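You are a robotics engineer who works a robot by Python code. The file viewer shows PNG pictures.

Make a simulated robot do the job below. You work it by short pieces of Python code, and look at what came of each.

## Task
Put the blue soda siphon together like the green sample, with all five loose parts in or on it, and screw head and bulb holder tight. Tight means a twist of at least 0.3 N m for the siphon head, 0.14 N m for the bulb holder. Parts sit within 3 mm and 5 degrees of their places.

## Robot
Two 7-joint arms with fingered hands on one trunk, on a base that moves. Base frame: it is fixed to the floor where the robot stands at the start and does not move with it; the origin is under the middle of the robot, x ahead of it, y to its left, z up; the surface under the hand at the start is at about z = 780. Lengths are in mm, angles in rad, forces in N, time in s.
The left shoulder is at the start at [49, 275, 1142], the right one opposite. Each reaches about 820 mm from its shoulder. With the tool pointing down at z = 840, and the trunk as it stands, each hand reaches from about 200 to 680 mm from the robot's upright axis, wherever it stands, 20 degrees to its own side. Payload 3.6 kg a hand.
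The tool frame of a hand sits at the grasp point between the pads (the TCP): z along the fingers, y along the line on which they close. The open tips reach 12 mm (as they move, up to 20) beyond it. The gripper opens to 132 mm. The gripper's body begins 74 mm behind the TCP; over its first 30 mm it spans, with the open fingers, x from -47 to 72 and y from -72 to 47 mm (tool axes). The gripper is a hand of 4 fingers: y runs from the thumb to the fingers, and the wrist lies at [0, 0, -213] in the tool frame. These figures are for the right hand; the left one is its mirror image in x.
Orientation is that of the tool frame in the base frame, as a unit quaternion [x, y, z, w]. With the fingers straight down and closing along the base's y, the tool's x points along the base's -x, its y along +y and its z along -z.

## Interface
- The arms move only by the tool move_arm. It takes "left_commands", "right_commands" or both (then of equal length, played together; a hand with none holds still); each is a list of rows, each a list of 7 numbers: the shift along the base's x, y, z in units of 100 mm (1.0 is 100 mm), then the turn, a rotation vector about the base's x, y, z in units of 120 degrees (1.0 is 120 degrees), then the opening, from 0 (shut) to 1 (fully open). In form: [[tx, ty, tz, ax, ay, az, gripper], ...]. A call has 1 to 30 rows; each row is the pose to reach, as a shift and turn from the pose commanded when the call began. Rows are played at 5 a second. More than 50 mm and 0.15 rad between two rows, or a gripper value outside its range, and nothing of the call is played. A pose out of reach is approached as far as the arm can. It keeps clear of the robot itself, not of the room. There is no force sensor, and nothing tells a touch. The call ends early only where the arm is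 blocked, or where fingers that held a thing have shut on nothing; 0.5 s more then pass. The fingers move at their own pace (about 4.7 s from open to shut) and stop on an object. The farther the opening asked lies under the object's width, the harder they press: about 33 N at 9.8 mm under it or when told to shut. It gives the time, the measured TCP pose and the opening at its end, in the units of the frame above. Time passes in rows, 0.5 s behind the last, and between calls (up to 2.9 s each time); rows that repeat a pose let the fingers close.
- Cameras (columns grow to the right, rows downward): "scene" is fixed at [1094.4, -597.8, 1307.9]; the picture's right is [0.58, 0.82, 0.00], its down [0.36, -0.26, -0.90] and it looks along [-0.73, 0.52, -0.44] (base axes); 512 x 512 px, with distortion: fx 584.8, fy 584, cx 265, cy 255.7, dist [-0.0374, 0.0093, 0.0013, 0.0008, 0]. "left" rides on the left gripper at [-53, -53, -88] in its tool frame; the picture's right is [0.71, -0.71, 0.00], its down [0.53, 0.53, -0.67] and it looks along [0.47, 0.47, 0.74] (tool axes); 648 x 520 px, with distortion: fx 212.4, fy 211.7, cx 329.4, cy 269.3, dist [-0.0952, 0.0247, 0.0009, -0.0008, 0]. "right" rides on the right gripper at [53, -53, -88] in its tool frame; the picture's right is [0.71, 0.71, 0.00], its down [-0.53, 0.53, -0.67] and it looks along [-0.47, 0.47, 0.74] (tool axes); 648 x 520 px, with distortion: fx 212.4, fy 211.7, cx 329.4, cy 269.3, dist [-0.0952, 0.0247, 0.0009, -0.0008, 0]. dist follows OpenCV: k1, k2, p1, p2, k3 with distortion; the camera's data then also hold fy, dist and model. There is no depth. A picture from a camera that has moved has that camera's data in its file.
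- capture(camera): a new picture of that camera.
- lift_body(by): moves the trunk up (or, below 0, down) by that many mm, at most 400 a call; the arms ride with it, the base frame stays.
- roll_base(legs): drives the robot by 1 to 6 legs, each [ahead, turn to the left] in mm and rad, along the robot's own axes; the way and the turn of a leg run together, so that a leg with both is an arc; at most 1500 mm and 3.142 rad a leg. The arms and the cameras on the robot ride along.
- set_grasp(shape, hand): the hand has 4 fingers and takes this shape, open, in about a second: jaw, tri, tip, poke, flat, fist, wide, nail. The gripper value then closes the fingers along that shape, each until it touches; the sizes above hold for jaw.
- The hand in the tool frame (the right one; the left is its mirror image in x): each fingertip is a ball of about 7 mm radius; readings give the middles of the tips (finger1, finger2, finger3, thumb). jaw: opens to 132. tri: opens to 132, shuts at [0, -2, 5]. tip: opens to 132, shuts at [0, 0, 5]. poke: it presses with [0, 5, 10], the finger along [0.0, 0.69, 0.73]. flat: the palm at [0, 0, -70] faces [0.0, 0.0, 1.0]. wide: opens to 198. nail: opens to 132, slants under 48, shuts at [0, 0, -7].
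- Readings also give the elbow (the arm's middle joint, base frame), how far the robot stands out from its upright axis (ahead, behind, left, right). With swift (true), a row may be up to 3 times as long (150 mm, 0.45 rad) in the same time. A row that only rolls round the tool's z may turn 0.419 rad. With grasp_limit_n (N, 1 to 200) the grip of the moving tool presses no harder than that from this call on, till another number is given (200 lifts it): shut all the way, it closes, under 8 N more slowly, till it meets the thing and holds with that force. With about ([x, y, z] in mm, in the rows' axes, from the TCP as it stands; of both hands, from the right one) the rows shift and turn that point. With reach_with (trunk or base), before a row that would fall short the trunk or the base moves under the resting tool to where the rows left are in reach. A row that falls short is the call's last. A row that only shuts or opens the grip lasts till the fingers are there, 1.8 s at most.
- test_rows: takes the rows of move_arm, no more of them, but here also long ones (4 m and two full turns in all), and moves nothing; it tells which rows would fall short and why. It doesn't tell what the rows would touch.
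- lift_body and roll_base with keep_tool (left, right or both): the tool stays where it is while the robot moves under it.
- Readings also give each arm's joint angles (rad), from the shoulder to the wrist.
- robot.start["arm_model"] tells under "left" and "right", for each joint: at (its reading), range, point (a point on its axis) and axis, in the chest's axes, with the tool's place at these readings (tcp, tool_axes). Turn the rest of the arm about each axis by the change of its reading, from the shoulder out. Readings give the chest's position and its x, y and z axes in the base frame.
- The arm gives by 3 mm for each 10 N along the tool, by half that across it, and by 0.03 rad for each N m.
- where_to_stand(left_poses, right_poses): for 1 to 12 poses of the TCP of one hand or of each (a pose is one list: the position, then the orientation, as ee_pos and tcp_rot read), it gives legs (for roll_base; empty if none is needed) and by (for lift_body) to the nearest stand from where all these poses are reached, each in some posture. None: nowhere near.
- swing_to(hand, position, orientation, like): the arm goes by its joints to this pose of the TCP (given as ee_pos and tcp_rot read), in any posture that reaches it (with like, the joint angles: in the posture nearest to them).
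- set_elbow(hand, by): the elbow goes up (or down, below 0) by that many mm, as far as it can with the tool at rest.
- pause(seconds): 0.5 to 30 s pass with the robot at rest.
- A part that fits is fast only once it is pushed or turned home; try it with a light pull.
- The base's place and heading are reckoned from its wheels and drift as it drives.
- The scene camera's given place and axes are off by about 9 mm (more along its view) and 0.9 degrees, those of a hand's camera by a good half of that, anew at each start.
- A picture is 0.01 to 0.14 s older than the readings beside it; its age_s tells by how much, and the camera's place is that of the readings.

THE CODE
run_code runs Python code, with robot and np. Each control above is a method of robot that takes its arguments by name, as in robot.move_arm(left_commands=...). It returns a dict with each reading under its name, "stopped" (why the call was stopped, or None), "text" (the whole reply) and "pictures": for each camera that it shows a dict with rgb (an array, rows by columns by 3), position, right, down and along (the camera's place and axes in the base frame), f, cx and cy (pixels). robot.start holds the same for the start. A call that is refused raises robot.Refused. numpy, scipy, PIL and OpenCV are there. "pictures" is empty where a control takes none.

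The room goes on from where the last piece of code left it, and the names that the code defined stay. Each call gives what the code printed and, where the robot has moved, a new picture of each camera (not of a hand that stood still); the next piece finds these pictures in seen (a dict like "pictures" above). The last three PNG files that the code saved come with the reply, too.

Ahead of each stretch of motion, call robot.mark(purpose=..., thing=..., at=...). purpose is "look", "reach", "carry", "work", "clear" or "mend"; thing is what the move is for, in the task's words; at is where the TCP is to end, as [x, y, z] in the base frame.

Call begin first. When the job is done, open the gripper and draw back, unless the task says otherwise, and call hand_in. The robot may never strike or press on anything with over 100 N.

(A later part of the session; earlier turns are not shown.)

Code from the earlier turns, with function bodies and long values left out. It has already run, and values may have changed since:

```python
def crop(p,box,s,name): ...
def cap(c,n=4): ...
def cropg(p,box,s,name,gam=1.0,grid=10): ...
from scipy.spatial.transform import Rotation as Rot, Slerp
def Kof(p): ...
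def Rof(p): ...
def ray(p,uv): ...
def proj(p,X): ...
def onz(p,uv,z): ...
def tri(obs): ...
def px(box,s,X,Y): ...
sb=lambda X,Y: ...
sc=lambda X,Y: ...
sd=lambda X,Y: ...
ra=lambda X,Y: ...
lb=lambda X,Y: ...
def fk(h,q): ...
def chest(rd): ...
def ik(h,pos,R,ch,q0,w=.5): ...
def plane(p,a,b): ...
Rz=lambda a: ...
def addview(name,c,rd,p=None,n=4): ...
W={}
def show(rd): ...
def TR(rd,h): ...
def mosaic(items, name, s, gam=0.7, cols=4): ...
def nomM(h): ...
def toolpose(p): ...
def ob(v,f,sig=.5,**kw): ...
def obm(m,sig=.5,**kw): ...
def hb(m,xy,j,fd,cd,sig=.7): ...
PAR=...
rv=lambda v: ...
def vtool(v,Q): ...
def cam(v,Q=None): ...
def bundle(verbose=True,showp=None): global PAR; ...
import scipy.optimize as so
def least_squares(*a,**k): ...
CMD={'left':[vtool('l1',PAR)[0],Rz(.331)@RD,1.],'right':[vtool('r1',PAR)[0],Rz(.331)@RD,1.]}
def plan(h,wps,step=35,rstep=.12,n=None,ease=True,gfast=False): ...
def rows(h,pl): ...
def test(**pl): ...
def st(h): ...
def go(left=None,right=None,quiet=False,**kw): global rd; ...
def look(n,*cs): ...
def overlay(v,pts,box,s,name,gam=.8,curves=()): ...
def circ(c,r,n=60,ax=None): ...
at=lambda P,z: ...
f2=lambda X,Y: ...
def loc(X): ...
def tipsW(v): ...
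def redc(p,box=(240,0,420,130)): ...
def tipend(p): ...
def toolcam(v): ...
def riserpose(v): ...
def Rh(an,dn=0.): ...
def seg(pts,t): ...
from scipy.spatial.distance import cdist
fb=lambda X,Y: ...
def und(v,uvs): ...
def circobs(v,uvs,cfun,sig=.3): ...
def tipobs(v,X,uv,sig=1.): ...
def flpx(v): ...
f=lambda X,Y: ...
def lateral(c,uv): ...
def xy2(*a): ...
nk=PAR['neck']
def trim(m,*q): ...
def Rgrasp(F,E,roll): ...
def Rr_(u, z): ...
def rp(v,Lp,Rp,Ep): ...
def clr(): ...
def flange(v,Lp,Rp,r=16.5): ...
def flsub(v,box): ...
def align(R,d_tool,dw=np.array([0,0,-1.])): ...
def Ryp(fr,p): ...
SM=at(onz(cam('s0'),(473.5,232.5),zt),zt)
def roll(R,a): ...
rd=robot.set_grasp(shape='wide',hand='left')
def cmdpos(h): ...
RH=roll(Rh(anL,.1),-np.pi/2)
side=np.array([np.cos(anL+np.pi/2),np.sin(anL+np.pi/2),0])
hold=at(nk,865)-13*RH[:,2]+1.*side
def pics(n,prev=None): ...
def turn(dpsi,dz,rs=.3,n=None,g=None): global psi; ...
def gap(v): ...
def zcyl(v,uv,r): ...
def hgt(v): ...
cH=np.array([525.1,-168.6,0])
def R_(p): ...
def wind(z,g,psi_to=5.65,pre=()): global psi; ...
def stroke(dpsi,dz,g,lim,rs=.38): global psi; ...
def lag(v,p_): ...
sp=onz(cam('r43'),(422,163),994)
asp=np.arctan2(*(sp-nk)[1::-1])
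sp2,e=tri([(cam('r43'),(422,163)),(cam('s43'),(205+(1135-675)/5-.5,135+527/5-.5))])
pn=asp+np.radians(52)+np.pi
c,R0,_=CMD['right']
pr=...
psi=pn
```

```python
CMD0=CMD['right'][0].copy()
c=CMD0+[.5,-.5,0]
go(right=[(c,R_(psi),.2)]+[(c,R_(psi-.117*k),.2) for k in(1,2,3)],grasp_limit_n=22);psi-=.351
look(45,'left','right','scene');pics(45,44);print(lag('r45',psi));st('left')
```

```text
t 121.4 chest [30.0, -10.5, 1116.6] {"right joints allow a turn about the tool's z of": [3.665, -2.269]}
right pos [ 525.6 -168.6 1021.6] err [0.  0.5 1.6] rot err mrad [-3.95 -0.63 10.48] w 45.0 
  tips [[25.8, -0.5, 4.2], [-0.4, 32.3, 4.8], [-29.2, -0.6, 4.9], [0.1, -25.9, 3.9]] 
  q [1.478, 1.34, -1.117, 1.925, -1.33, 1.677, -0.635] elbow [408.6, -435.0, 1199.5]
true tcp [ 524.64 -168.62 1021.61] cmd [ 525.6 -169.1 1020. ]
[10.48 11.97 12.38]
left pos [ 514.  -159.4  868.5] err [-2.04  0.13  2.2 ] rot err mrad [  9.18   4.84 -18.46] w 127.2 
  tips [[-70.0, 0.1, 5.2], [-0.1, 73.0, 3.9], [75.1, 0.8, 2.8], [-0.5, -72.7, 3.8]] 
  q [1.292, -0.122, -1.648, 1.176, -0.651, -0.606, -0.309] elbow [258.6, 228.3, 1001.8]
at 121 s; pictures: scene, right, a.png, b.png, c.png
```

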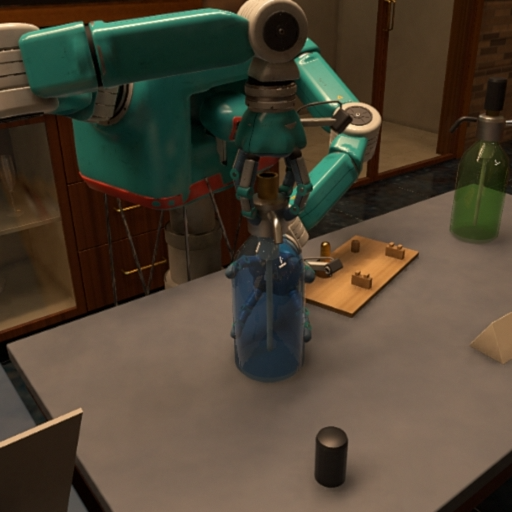

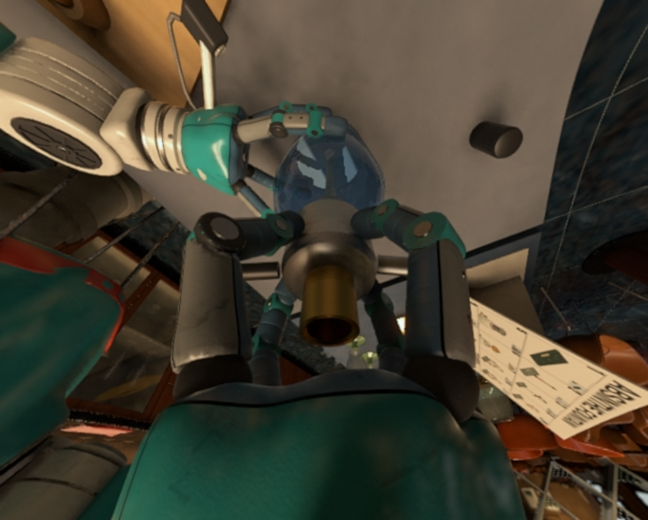

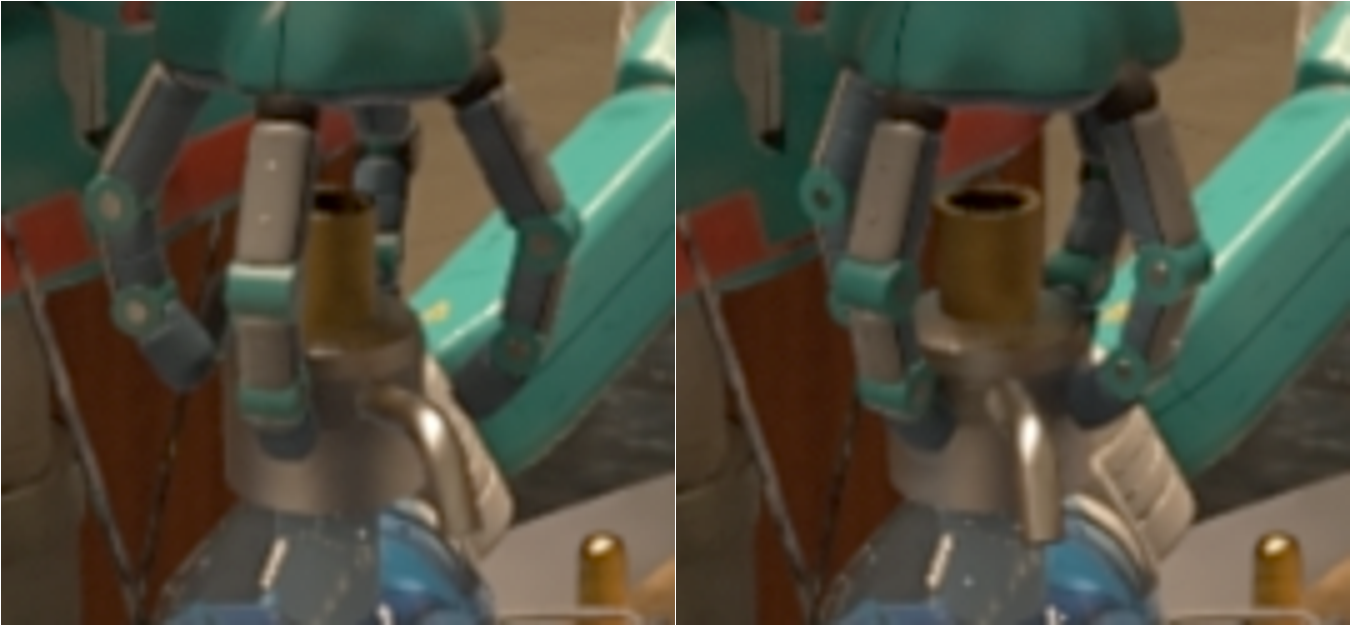

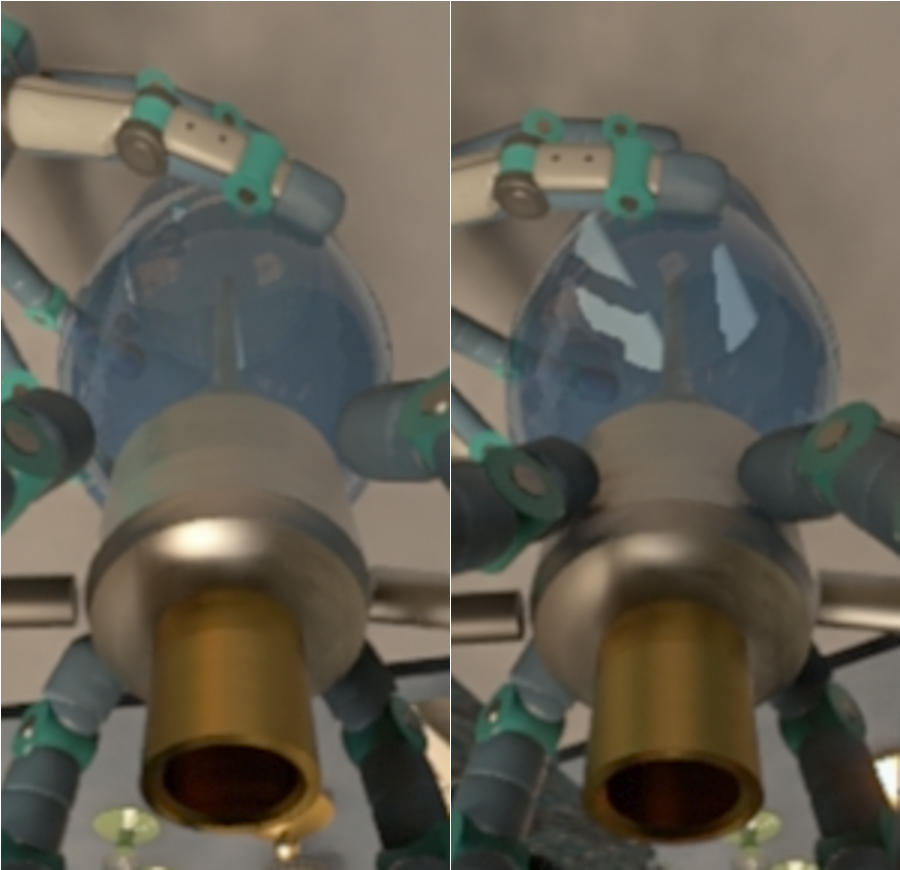

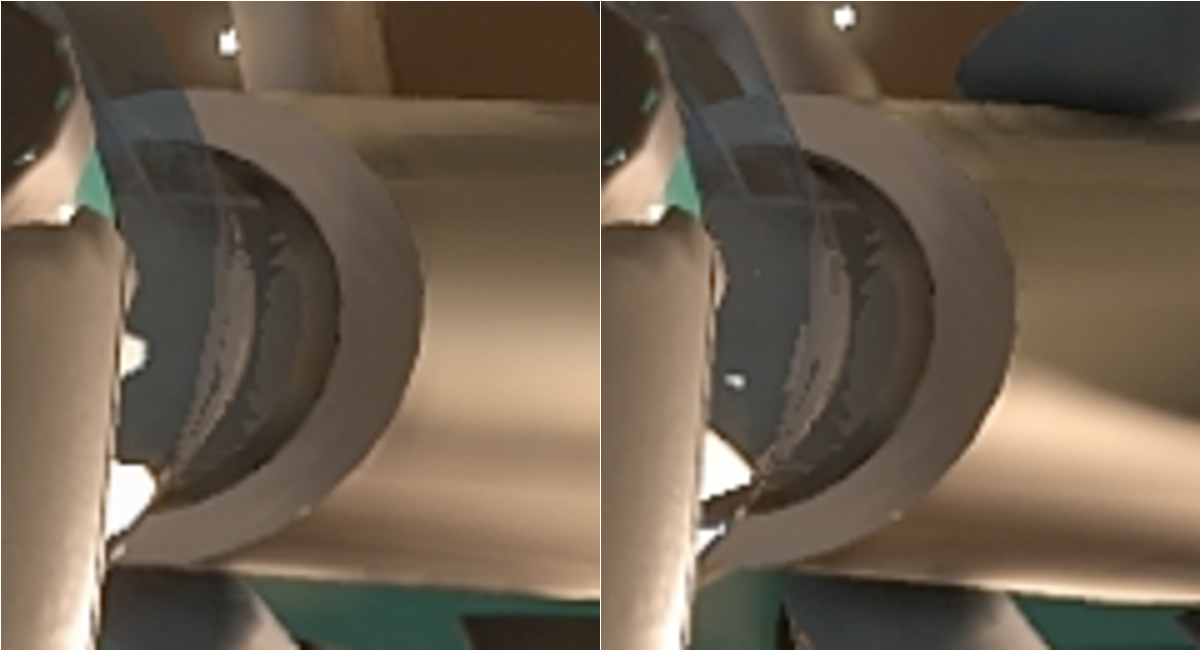

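```python
c=CMD['right'][0]+[-.8,-1.,0]
go(right=[(c,R_(psi-.085*k),.2) for k in(1,2)]);psi-=.17
look(46,'left','right','scene');pics(46,45);print(lag('r46',psi));st('left')
```

```text
t 122.3 chest [29.6, -9.5, 1117.0] {"right joints allow a turn about the tool's z of": [3.491, -2.443]}
right pos [ 525.6 -171.4 1022.5] err [ 0.8 -1.3  2.5] rot err mrad [-6.27  3.55 13.26] w 44.7 
  tips [[25.8, -0.5, 4.2], [-0.4, 32.3, 4.8], [-29.2, -0.6, 4.9], [0.3, -25.4, 4.3]] 
  q [1.511, 1.354, -1.162, 1.922, -1.314, 1.66, -0.482] elbow [408.3, -436.2, 1203.8]
true tcp [ 524.7  -170.89 1021.96] cmd [ 524.8 -170.1 1020. ]
[13.26 13.44 15.54]
left pos [ 511.3 -161.   867.2] err [-4.74 -1.47  0.9 ] rot err mrad [ -0.     2.15 -19.04] w 127.1 
  tips [[-65.7, 0.4, 6.8], [-1.4, 72.2, 4.2], [75.1, 0.8, 2.8], [-0.2, -70.0, 6.1]] 
  q [1.285, -0.119, -1.648, 1.189, -0.667, -0.613, -0.302] elbow [258.7, 229.8, 1000.5]
at 122 s; pictures: scene, right, left, a.png, b.png, c.png
```

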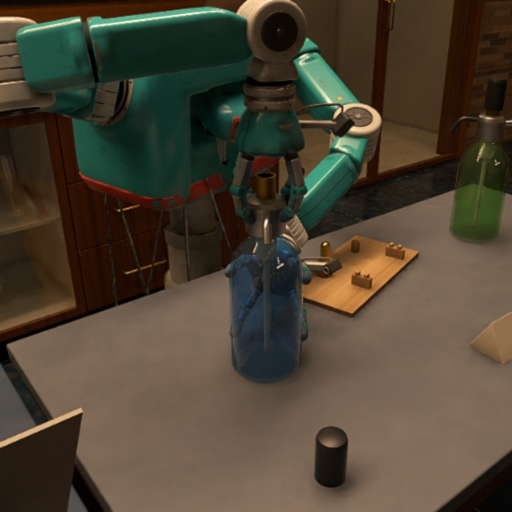

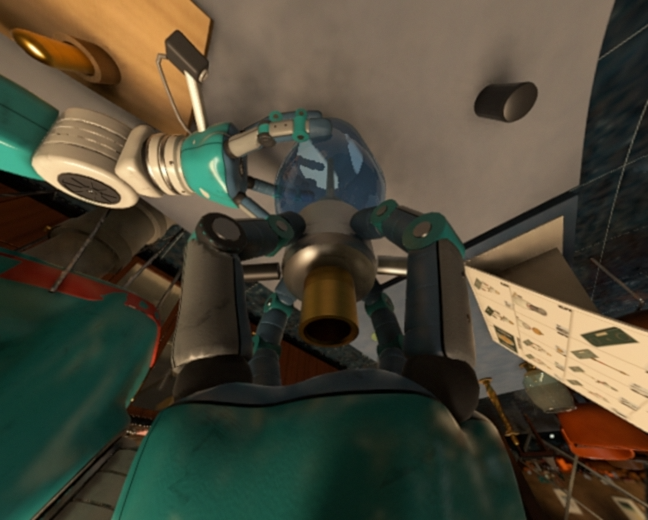

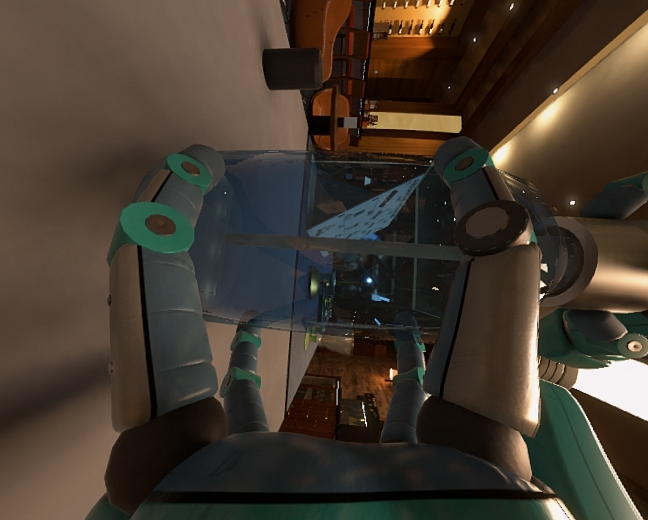

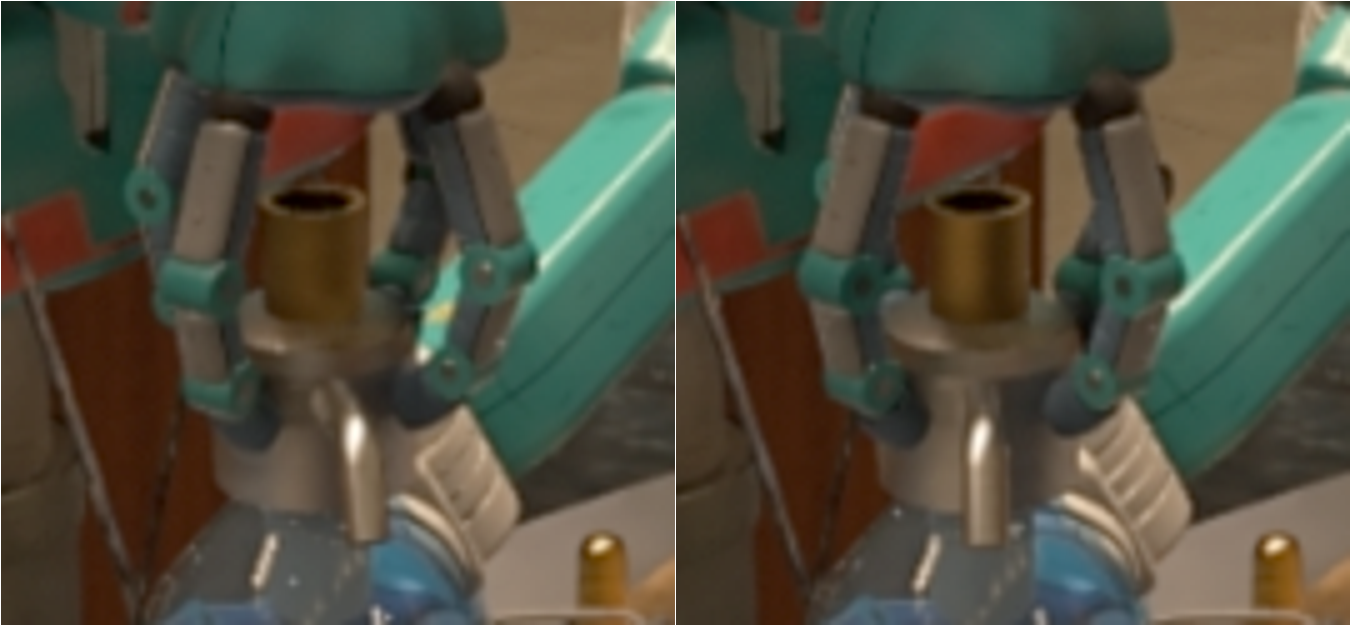

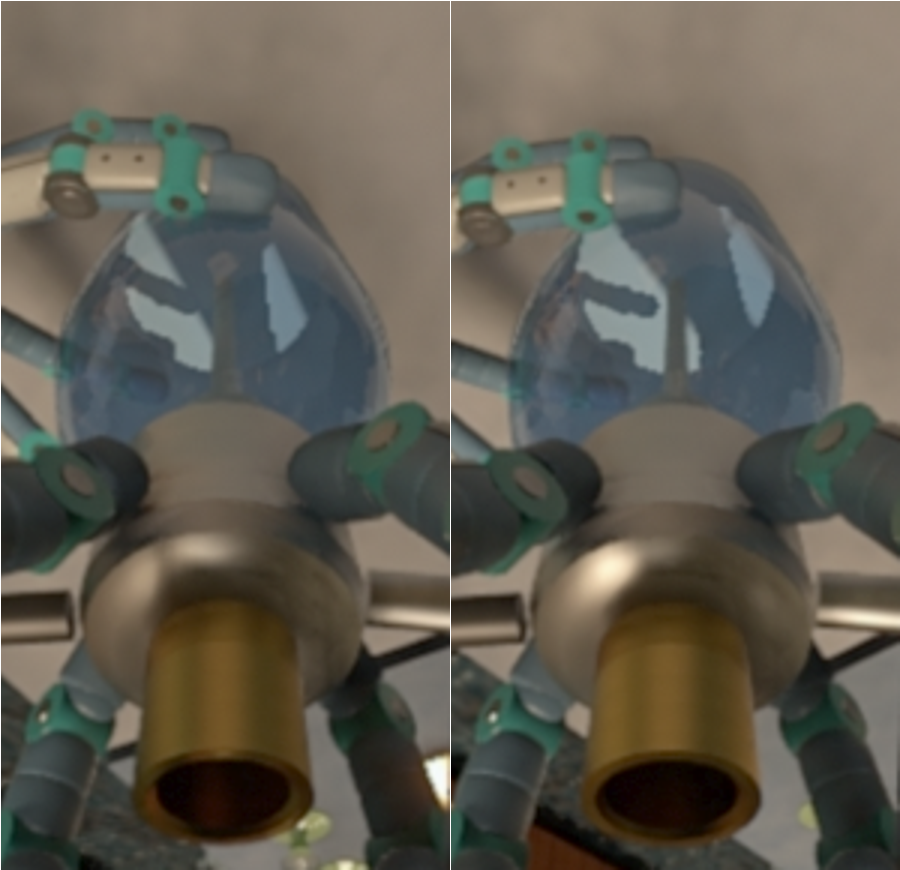

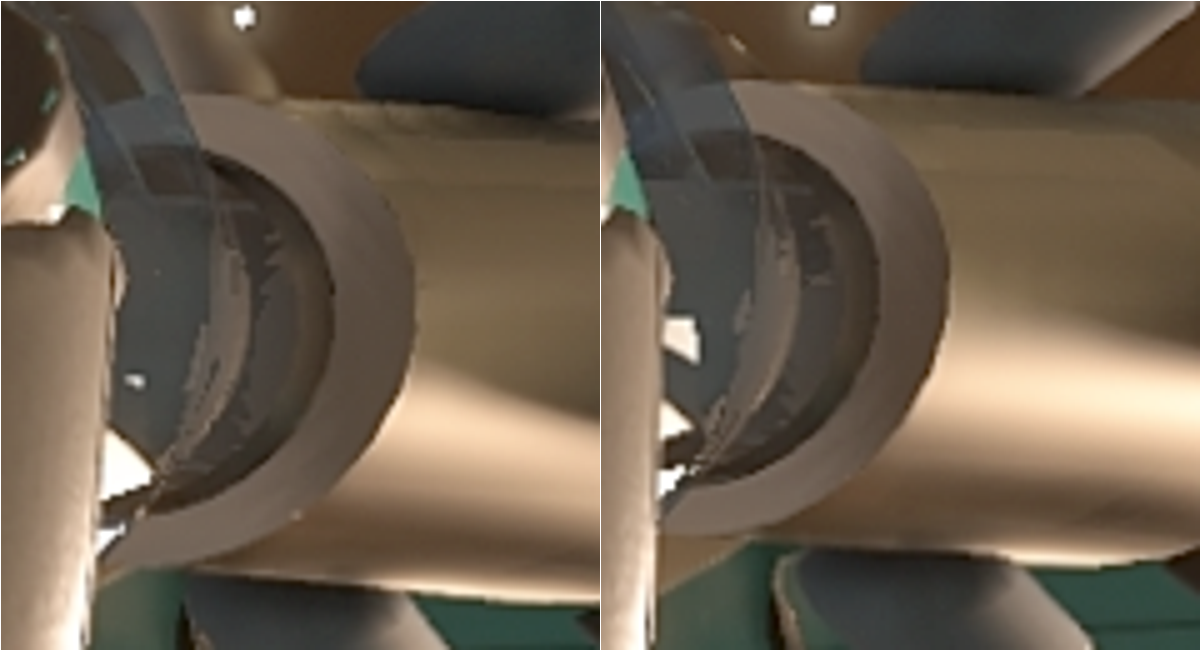

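```python
c,R0,_=CMD['right']
robot.mark(purpose='clear',thing='siphon head',at=[525,-170,1092])
go(left=[(hold,RH,.62),(hold,RH,.88)],right=[(c,R_(psi+.03),.2),(c,R_(psi+.03),.53)],quiet=True);psi+=.03
RP=roll(Rh(-.6,.05),-np.pi/2)
pl=plan('left',[(hold-75*RH[:,2]+[0,0,22],None,None,20),([455,20,1040],None,None),([470,230,1150],RP,None)],step=36)
pr=plan('right',[(at(c,1092),None,None)],step=18)
print(len(pl));pr=pr+[pr[-1]]*(len(pl)-len(pr))
tx=robot.test_rows(left_commands=rows('left',pl),right_commands=rows('right',pr))['text'];print(tx)
q=np.array(rd['left_joint angles'])
for p in pl:
    q,e,pts=ik('left',p[0],p[1],chest(rd),q);A=seg(pts,p[0]);print(q,round(e,1),pts[3].round(),'bulb',cdist(A,[at(PAR['bulb'],852)]).min().round(),'sample',cdist(A,np.linspace(at(SM,800),at(SM,1105),12)).min().round())
look(47,'left','right','scene');pics(47,46)
```

```text
20
every row is in reach
left fingertips at the last pose, as now bent (base frame): [[497.0, 291.0, 1084.0], [422.0, 182.0, 1084.0], [427.0, 178.0, 1218.0], [501.0, 289.0, 1217.0]]
right fingertips at the last pose, as now bent (base frame): [[566.0, -163.0, 1089.0], [532.0, -212.0, 1089.0], [484.0, -177.0, 1089.0], [518.0, -129.0, 1089.0]]
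[ 1.28 -0.13 -1.65  1.17 -0.66 -0.62 -0.3 ] 0.0 [258. 231. 997.] bulb 78.0 sample 274.0
[ 1.28 -0.1  -1.66  1.23 -0.64 -0.66 -0.33] 0.0 [259. 239. 998.] bulb 81.0 sample 267.0
[ 1.28 -0.06 -1.67  1.33 -0.61 -0.71 -0.36] 0.0 [ 260.  252. 1000.] bulb 86.0 sample 256.0
[ 1.29 -0.   -1.68  1.45 -0.58 -0.77 -0.4 ] 0.0 [ 263.  269. 1004.] bulb 95.0 sample 241.0
[ 1.3   0.05 -1.68  1.56 -0.55 -0.82 -0.43] 0.0 [ 265.  285. 1011.] bulb 98.0 sample 227.0
[ 1.32  0.11 -1.68  1.64 -0.53 -0.84 -0.45] 0.0 [ 267.  302. 1019.] bulb 96.0 sample 213.0
[ 1.35  0.18 -1.67  1.73 -0.5  -0.85 -0.46] 0.0 [ 269.  322. 1034.] bulb 100.0 sample 198.0
[ 1.4   0.27 -1.65  1.84 -0.44 -0.86 -0.48] 0.0 [ 271.  345. 1057.] bulb 114.0 sample 182.0
[ 1.46  0.37 -1.63  1.94 -0.38 -0.85 -0.49] 0.0 [ 269.  369. 1084.] bulb 135.0 sample 170.0
[ 1.51  0.47 -1.6   2.03 -0.33 -0.83 -0.49] 0.0 [ 262.  395. 1112.] bulb 161.0 sample 165.0
[ 1.56  0.58 -1.58  2.1  -0.28 -0.8  -0.48] 0.0 [ 250.  420. 1137.] bulb 186.0 sample 172.0
[ 1.58  0.68 -1.57  2.15 -0.26 -0.76 -0.47] 0.0 [ 235.  443. 1155.] bulb 207.0 sample 183.0
[ 1.6   0.78 -1.56  2.2  -0.24 -0.72 -0.46] 0.0 [ 218.  464. 1170.] bulb 227.0 sample 193.0
[ 1.62  0.88 -1.54  2.23 -0.22 -0.67 -0.44] 0.0 [ 197.  485. 1183.] bulb 248.0 sample 201.0
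[ 1.63  0.98 -1.53  2.24 -0.21 -0.6  -0.42] 0.0 [ 173.  503. 1194.] bulb 271.0 sample 205.0
[ 1.63  1.08 -1.51  2.24 -0.21 -0.52 -0.41] 0.0 [ 148.  520. 1201.] bulb 294.0 sample 203.0
[ 1.62  1.18 -1.48  2.23 -0.22 -0.43 -0.38] 0.0 [ 123.  534. 1206.] bulb 319.0 sample 194.0
[ 1.6   1.24 -1.45  2.21 -0.23 -0.36 -0.36] 0.0 [ 104.  543. 1207.] bulb 339.0 sample 179.0
[ 1.58  1.28 -1.43  2.19 -0.25 -0.31 -0.35] 0.0 [  93.  548. 1206.] bulb 351.0 sample 168.0
[ 1.58  1.29 -1.43  2.18 -0.25 -0.3  -0.34] 0.0 [  90.  550. 1206.] bulb 355.0 sample 164.0
true tcp [ 524.33 -169.35 1023.4 ] cmd [ 524.8 -170.1 1020. ]
at 124 s; pictures: scene, right, left, a.png, b.png, c.png
```

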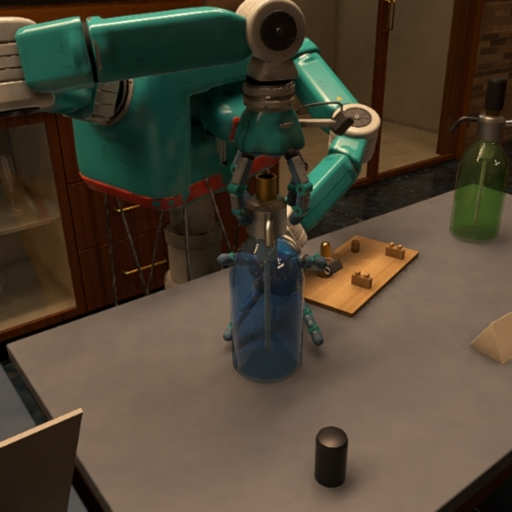

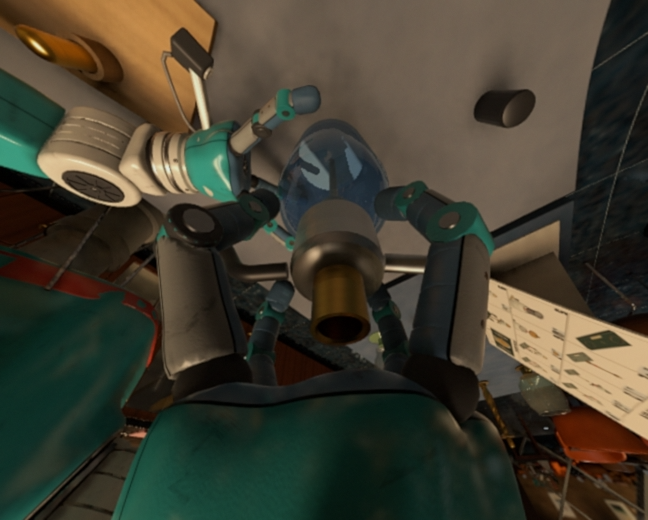

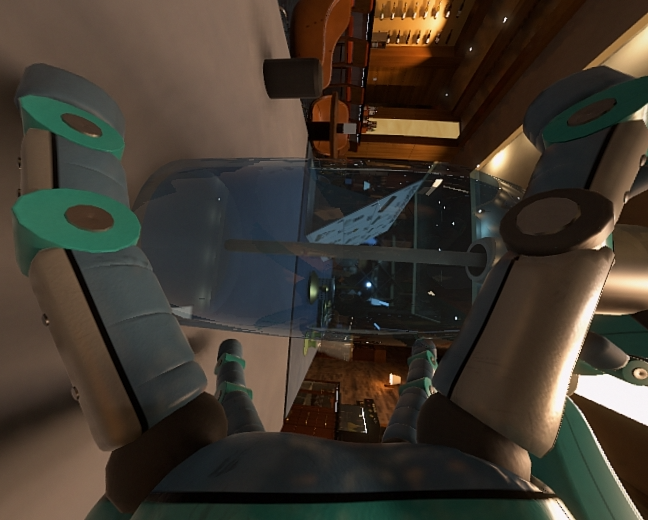

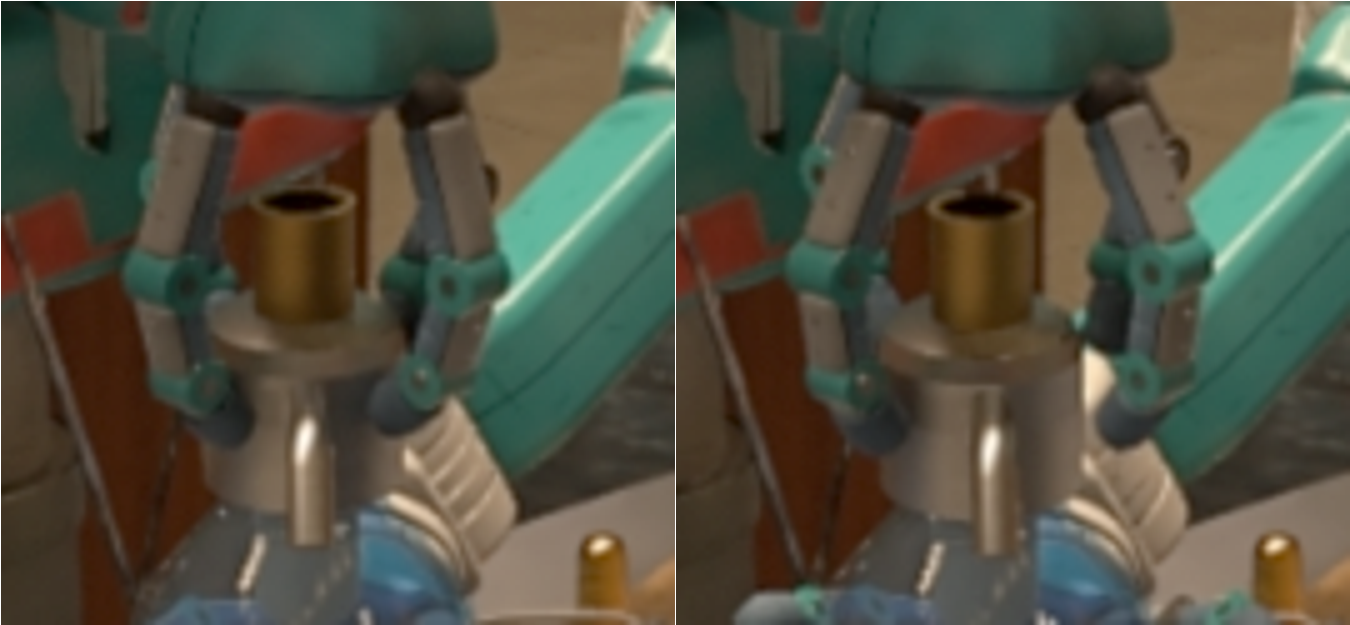

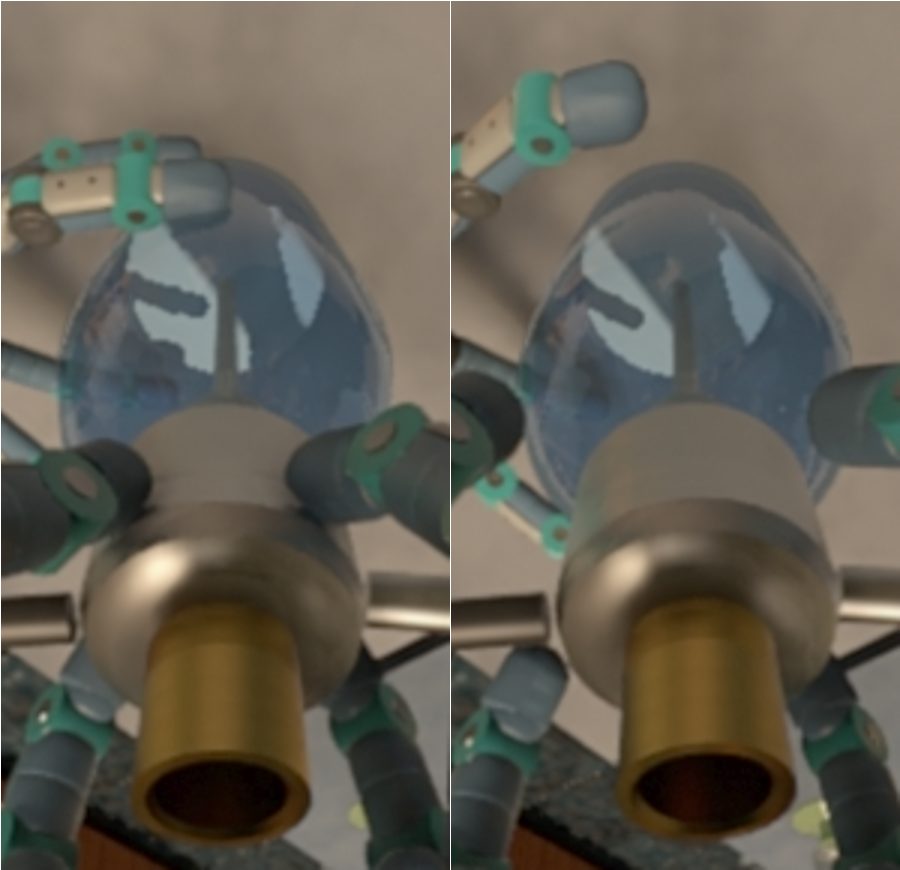

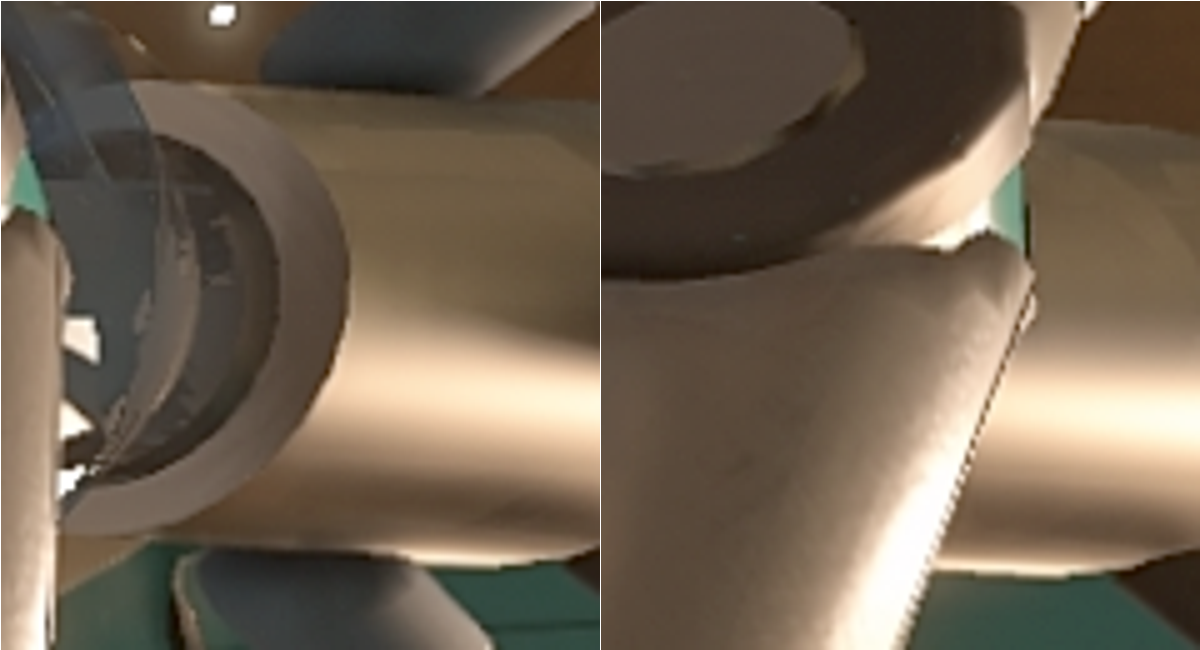

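```python
pl=plan('left',[(hold-75*RH[:,2]+[0,0,22]-3*side,None,None,20),([455,20,1045],None,None),([478,212,1165],RP,None)],step=36)
pr=plan('right',[(at(c,1092)+[1,-3,0],None,None)],step=18);pr=pr+[pr[-1]]*(len(pl)-len(pr))
tx=robot.test_rows(left_commands=rows('left',pl),right_commands=rows('right',pr))['text'];print(tx[:60])
if tx.startswith('every'):
    go(left=pl,right=pr);look(48,'left','right','scene')
    fr=overlay('r48',[],(280,150,390,280),7,'a.png',.7);fs=overlay('s48',[],(222,160,362,290),7,'b.png',.7,[circ(PAR['bulb'],9)])
```

```text
every row is in reach
left fingertips at the last pose, as n
t 128.7 chest [29.7, -9.5, 1116.7] {"left joints allow a turn about the tool's z of": [3.84, -5.585], "right joints allow a turn about the tool's z of": [3.491, -2.443]}
left pos [ 476.5  212.9 1165.7] err [-1.5  0.9  0.7] rot err mrad [ 3.95 -0.01  3.27] w 174.0 
  tips [[-94.5, 0.0, -8.8], [-0.1, 93.8, -8.9], [93.5, -0.5, -8.0], [-0.2, -94.0, -9.7]] 
  q [1.655, 1.253, -1.44, 2.175, -0.103, -0.328, -0.438] elbow [101.0, 539.7, 1217.4]
right pos [ 525.6 -174.  1094.5] err [-0.2 -0.9  2.5] rot err mrad [ 2.17 -1.82 -0.63] w 70.1 
  tips [[41.6, 0.2, 5.5], [0.0, 41.7, 5.3], [-40.3, 0.2, 5.2], [0.2, -42.5, 5.4]] 
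  q [1.63, 1.347, -1.093, 1.822, -1.22, 1.815, -0.517] elbow [405.0, -425.8, 1229.7]
at 129 s; pictures: scene, right, left, a.png, b.png
```

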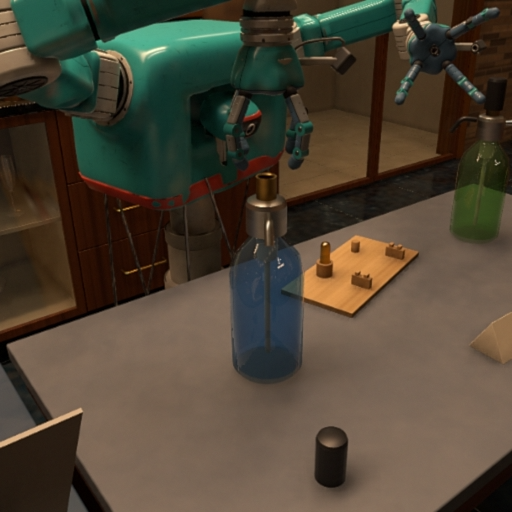

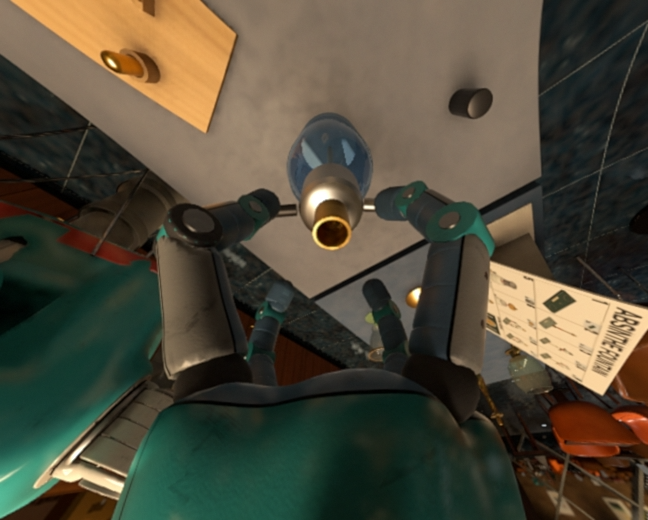

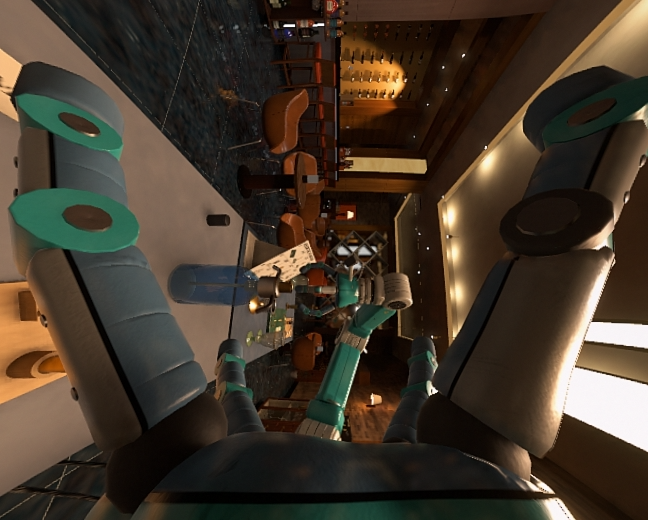

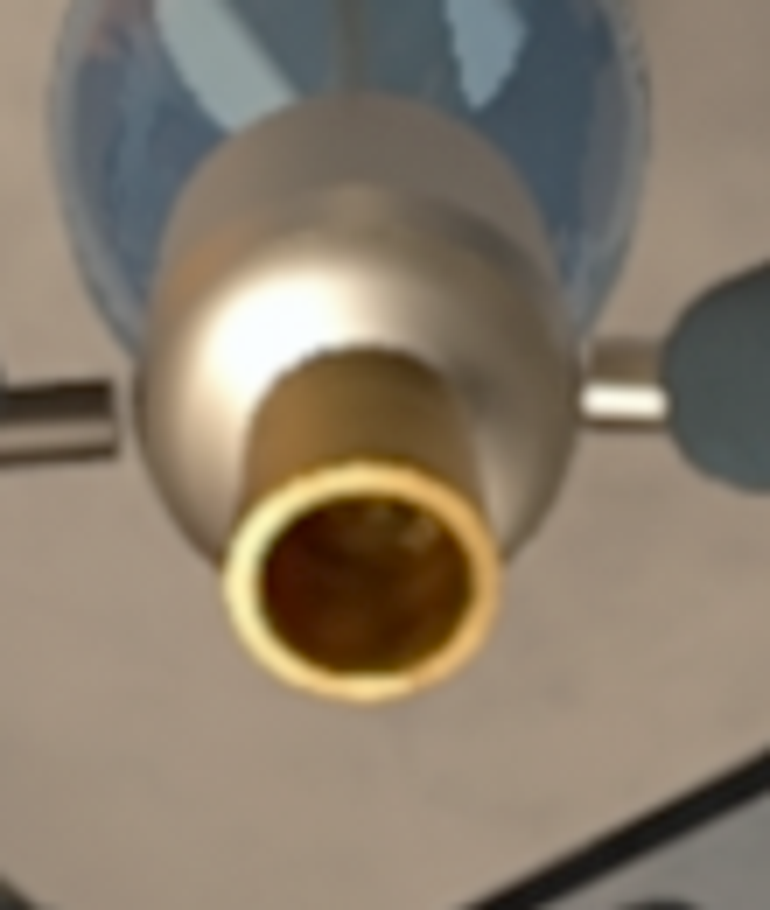

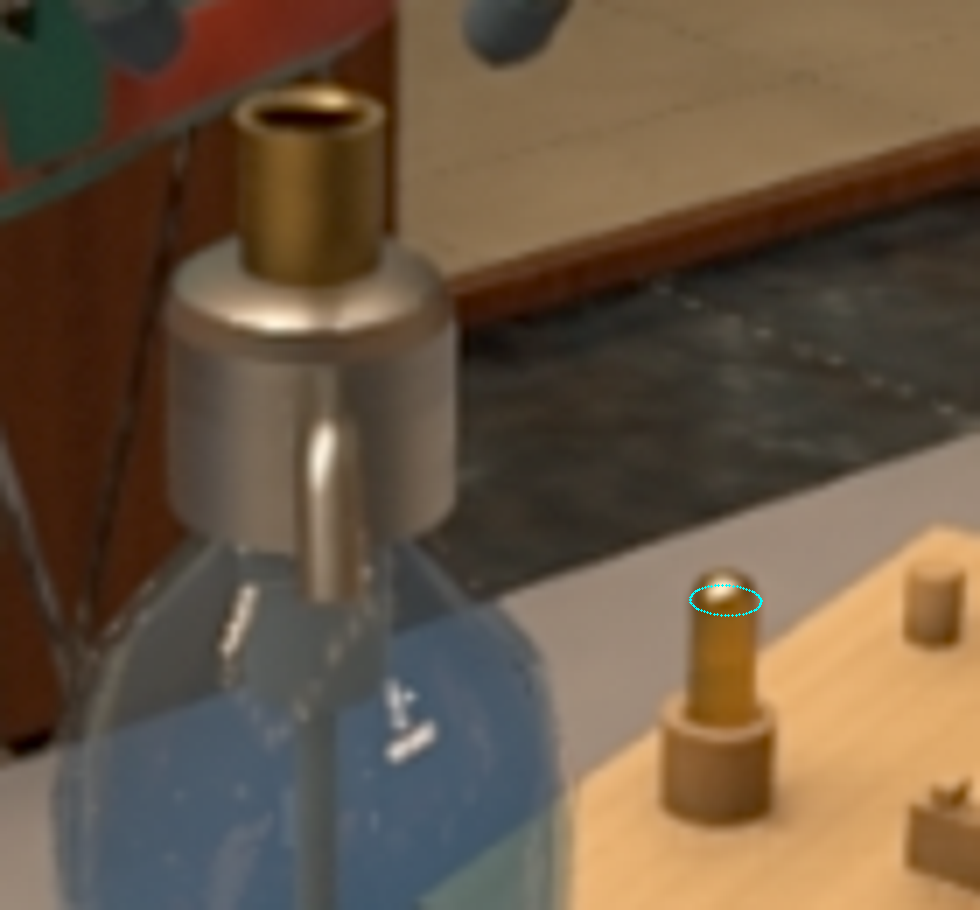

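```python
so_,e=tri([(cam('r48'),fr(364,588)),(cam('s48'),fs(311,115))]);print(so_,e)
print(xy2((cam('r48'),fr(364,588)),(cam('s48'),fs(311,115))),[np.linalg.norm(onz(cam('r48'),fr(*a),so_[2])-onz(cam('r48'),fr(*b),so_[2])) for a,b in[((223,585),(501,582)),((258,585),(474,582))]])
bu=PAR['bulb']
pr=plan('right',[([478,-95,1085],None,.42),([395,35,960],None,.28),(at(bu,890),R_(3.3),.25,20)],step=32)
for dz in(0,60):
    q=np.array(rd['right_joint angles'])
    if dz:
        e0=np.array(rd['right_elbow']);cc,C=chest(rd)
        def f_(x):
            p,R,pts=fk('right',x);return np.r_[C@p+cc-CMD['right'][0],200*Rot.from_matrix(C@R@CMD['right'][1].T).as_rotvec(),(C@pts[3]+cc)[2]-e0[2]-dz]
        q=so.least_squares(f_,q).x
    for i,p in enumerate(pr+[(at(bu,848),R_(3.3),0)]):
        q,e,pts=ik('right',p[0],p[1],chest(rd),q)
        if i>len(pr)-5:print(dz,q,round(e,1),pts[3].round(),cdist(seg(pts,p[0]),[so_]).min().round())
```

```text
[ 526.54 -176.99 1063.87] [0.48 0.48]
[ 526.69 -176.59] [np.float64(26.467919078370507), np.float64(20.560517799798184)]
0 [ 1.59  0.63 -1.35  1.95 -1.53  1.48  0.23] 0.0 [ 468. -224. 1158.] 115.0
0 [ 1.57  0.61 -1.37  1.94 -1.56  1.46  0.24] 0.0 [ 467. -218. 1148.] 106.0
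0 [ 1.56  0.59 -1.39  1.94 -1.58  1.45  0.25] 0.0 [ 467. -215. 1142.] 102.0
0 [ 1.55  0.59 -1.39  1.93 -1.59  1.44  0.25] 0.0 [ 467. -215. 1140.] 100.0
0 [ 1.49  0.56 -1.45  1.91 -1.68  1.39  0.25] 0.0 [ 466. -212. 1115.] 83.0
60 [ 1.96  0.64 -1.76  1.95 -1.28  1.09  0.16] 0.0 [ 441. -202. 1260.] 196.0
60 [ 1.94  0.6  -1.78  1.94 -1.32  1.06  0.19] 0.0 [ 442. -192. 1251.] 188.0
60 [ 1.93  0.59 -1.79  1.94 -1.34  1.05  0.2 ] 0.0 [ 443. -188. 1245.] 184.0
60 [ 1.92  0.58 -1.8   1.93 -1.35  1.04  0.21] 0.0 [ 444. -187. 1243.] 182.0
60 [ 1.86  0.53 -1.85  1.91 -1.43  0.98  0.24] 0.0 [ 449. -175. 1217.] 160.0
at 129 s; pictures: none, as the robot has not moved
```

```python
robot.mark(purpose='reach',thing='gas bulb',at=[380,58,847])
rd=robot.set_elbow(hand='right',by=55);print(rd['stopped'],rd['right_elbow'])
tx=robot.test_rows(right_commands=rows('right',pr))['text'];print(tx[:100])
if tx.startswith('every') and rd['right_elbow'][2]>1270:
    go(right=pr);look(49,'right','scene')
    zb=787.6;fr=overlay('r49',[bu],(260,150,400,320),6,'a.png',.7,[circ(at(bu,zb),15),circ(at(bu,zb+25),15),circ(at(bu,zb+25),9),circ(bu,9)]);print(vtool('r49',PAR)[0])
```

```text
None [381.6, -424.6, 1274.2]
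every row is in reach
right fingertips at the last pose, as now bent (base frame): [[422.0, 65.0, 88
t 133.4 chest [30.2, -9.8, 1116.8] {"right joints allow a turn about the tool's z of": [3.665, -3.142]}
right pos [381.4  58.8 892.5] err [0.91 0.23 2.5 ] rot err mrad [-3.99 -0.32 -2.26] w 32.6 
  tips [[22.6, -0.2, 5.0], [0.4, 22.9, 5.0], [-23.3, -0.2, 5.1], [0.1, -23.4, 5.2]] 
  q [1.848, 0.599, -1.707, 1.934, -1.391, 1.134, 0.223] elbow [448.2, -195.4, 1225.8]
[381.01  58.38 891.96]
at 133 s; pictures: scene, right, a.png
```

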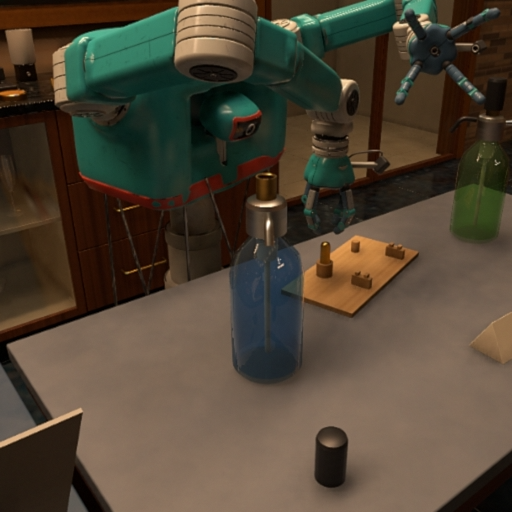

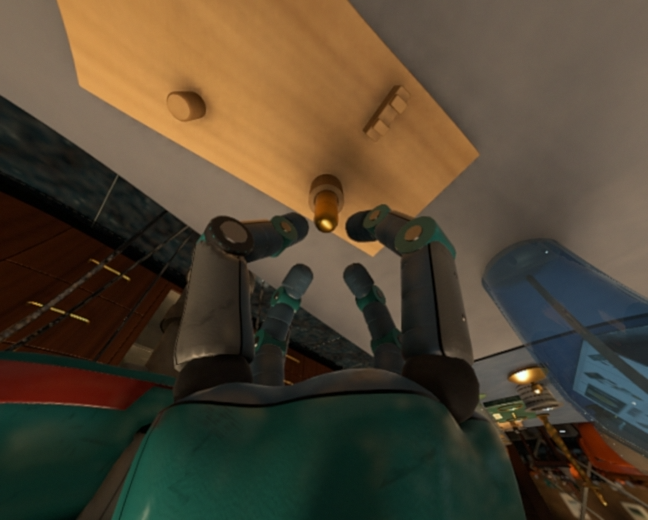

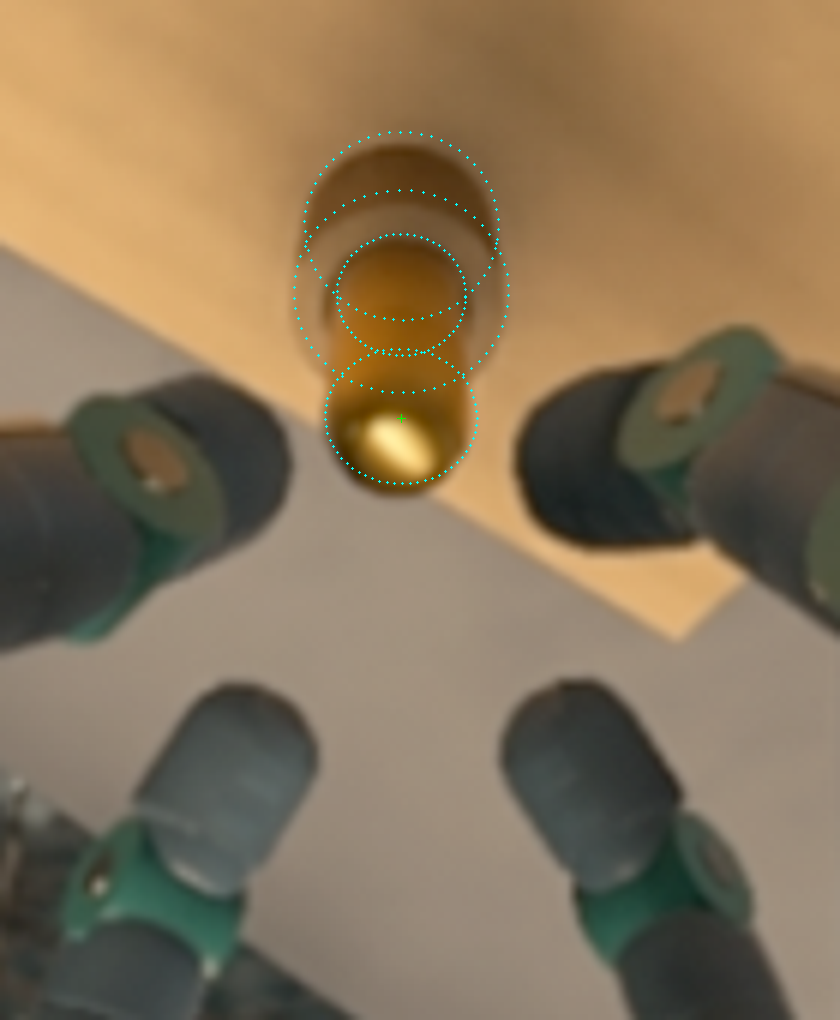

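```python
b2=xy2((cam('r49'),fr(397,425)),(cam('s48'),fs(724,610)));b3=onz(cam('r49'),fr(398,302),812.6);tv=vtool('r49',PAR)[0];print(b2,b3)
gb=at((b2+b3[:2])/2,843.5)+(CMD['right'][0]-tv)*.9
go(right=plan('right',[(gb,None,.22)],step=13),quiet=True);look(50,'right')
go(right=[(gb,CMD['right'][1],.095)],grasp_limit_n=4);look(51,'right','scene')
mosaic([(W[k],265,170,125,150) for k in('r50','r51')],'a.png',5,.7,cols=2);
```

```text
[379.91  58.65] [379.61  58.24 812.6 ]
t 135.7 chest [30.1, -9.8, 1117.2] {"right joints allow a turn about the tool's z of": [2.793, -3.142]}
right pos [378.7  59.  844.5] err [-0.58  0.39  2.77] rot err mrad [-3.83 -2.31 -2.26] w 16.4 
  tips [[14.2, -0.7, 4.9], [-0.6, 14.0, 5.2], [-14.2, 0.3, 4.3], [-0.6, -14.0, 5.6]] 
  q [1.787, 0.539, -1.784, 1.911, -1.489, 1.058, 0.265] elbow [455.4, -182.2, 1198.9]
at 136 s; pictures: scene, right, a.png
```

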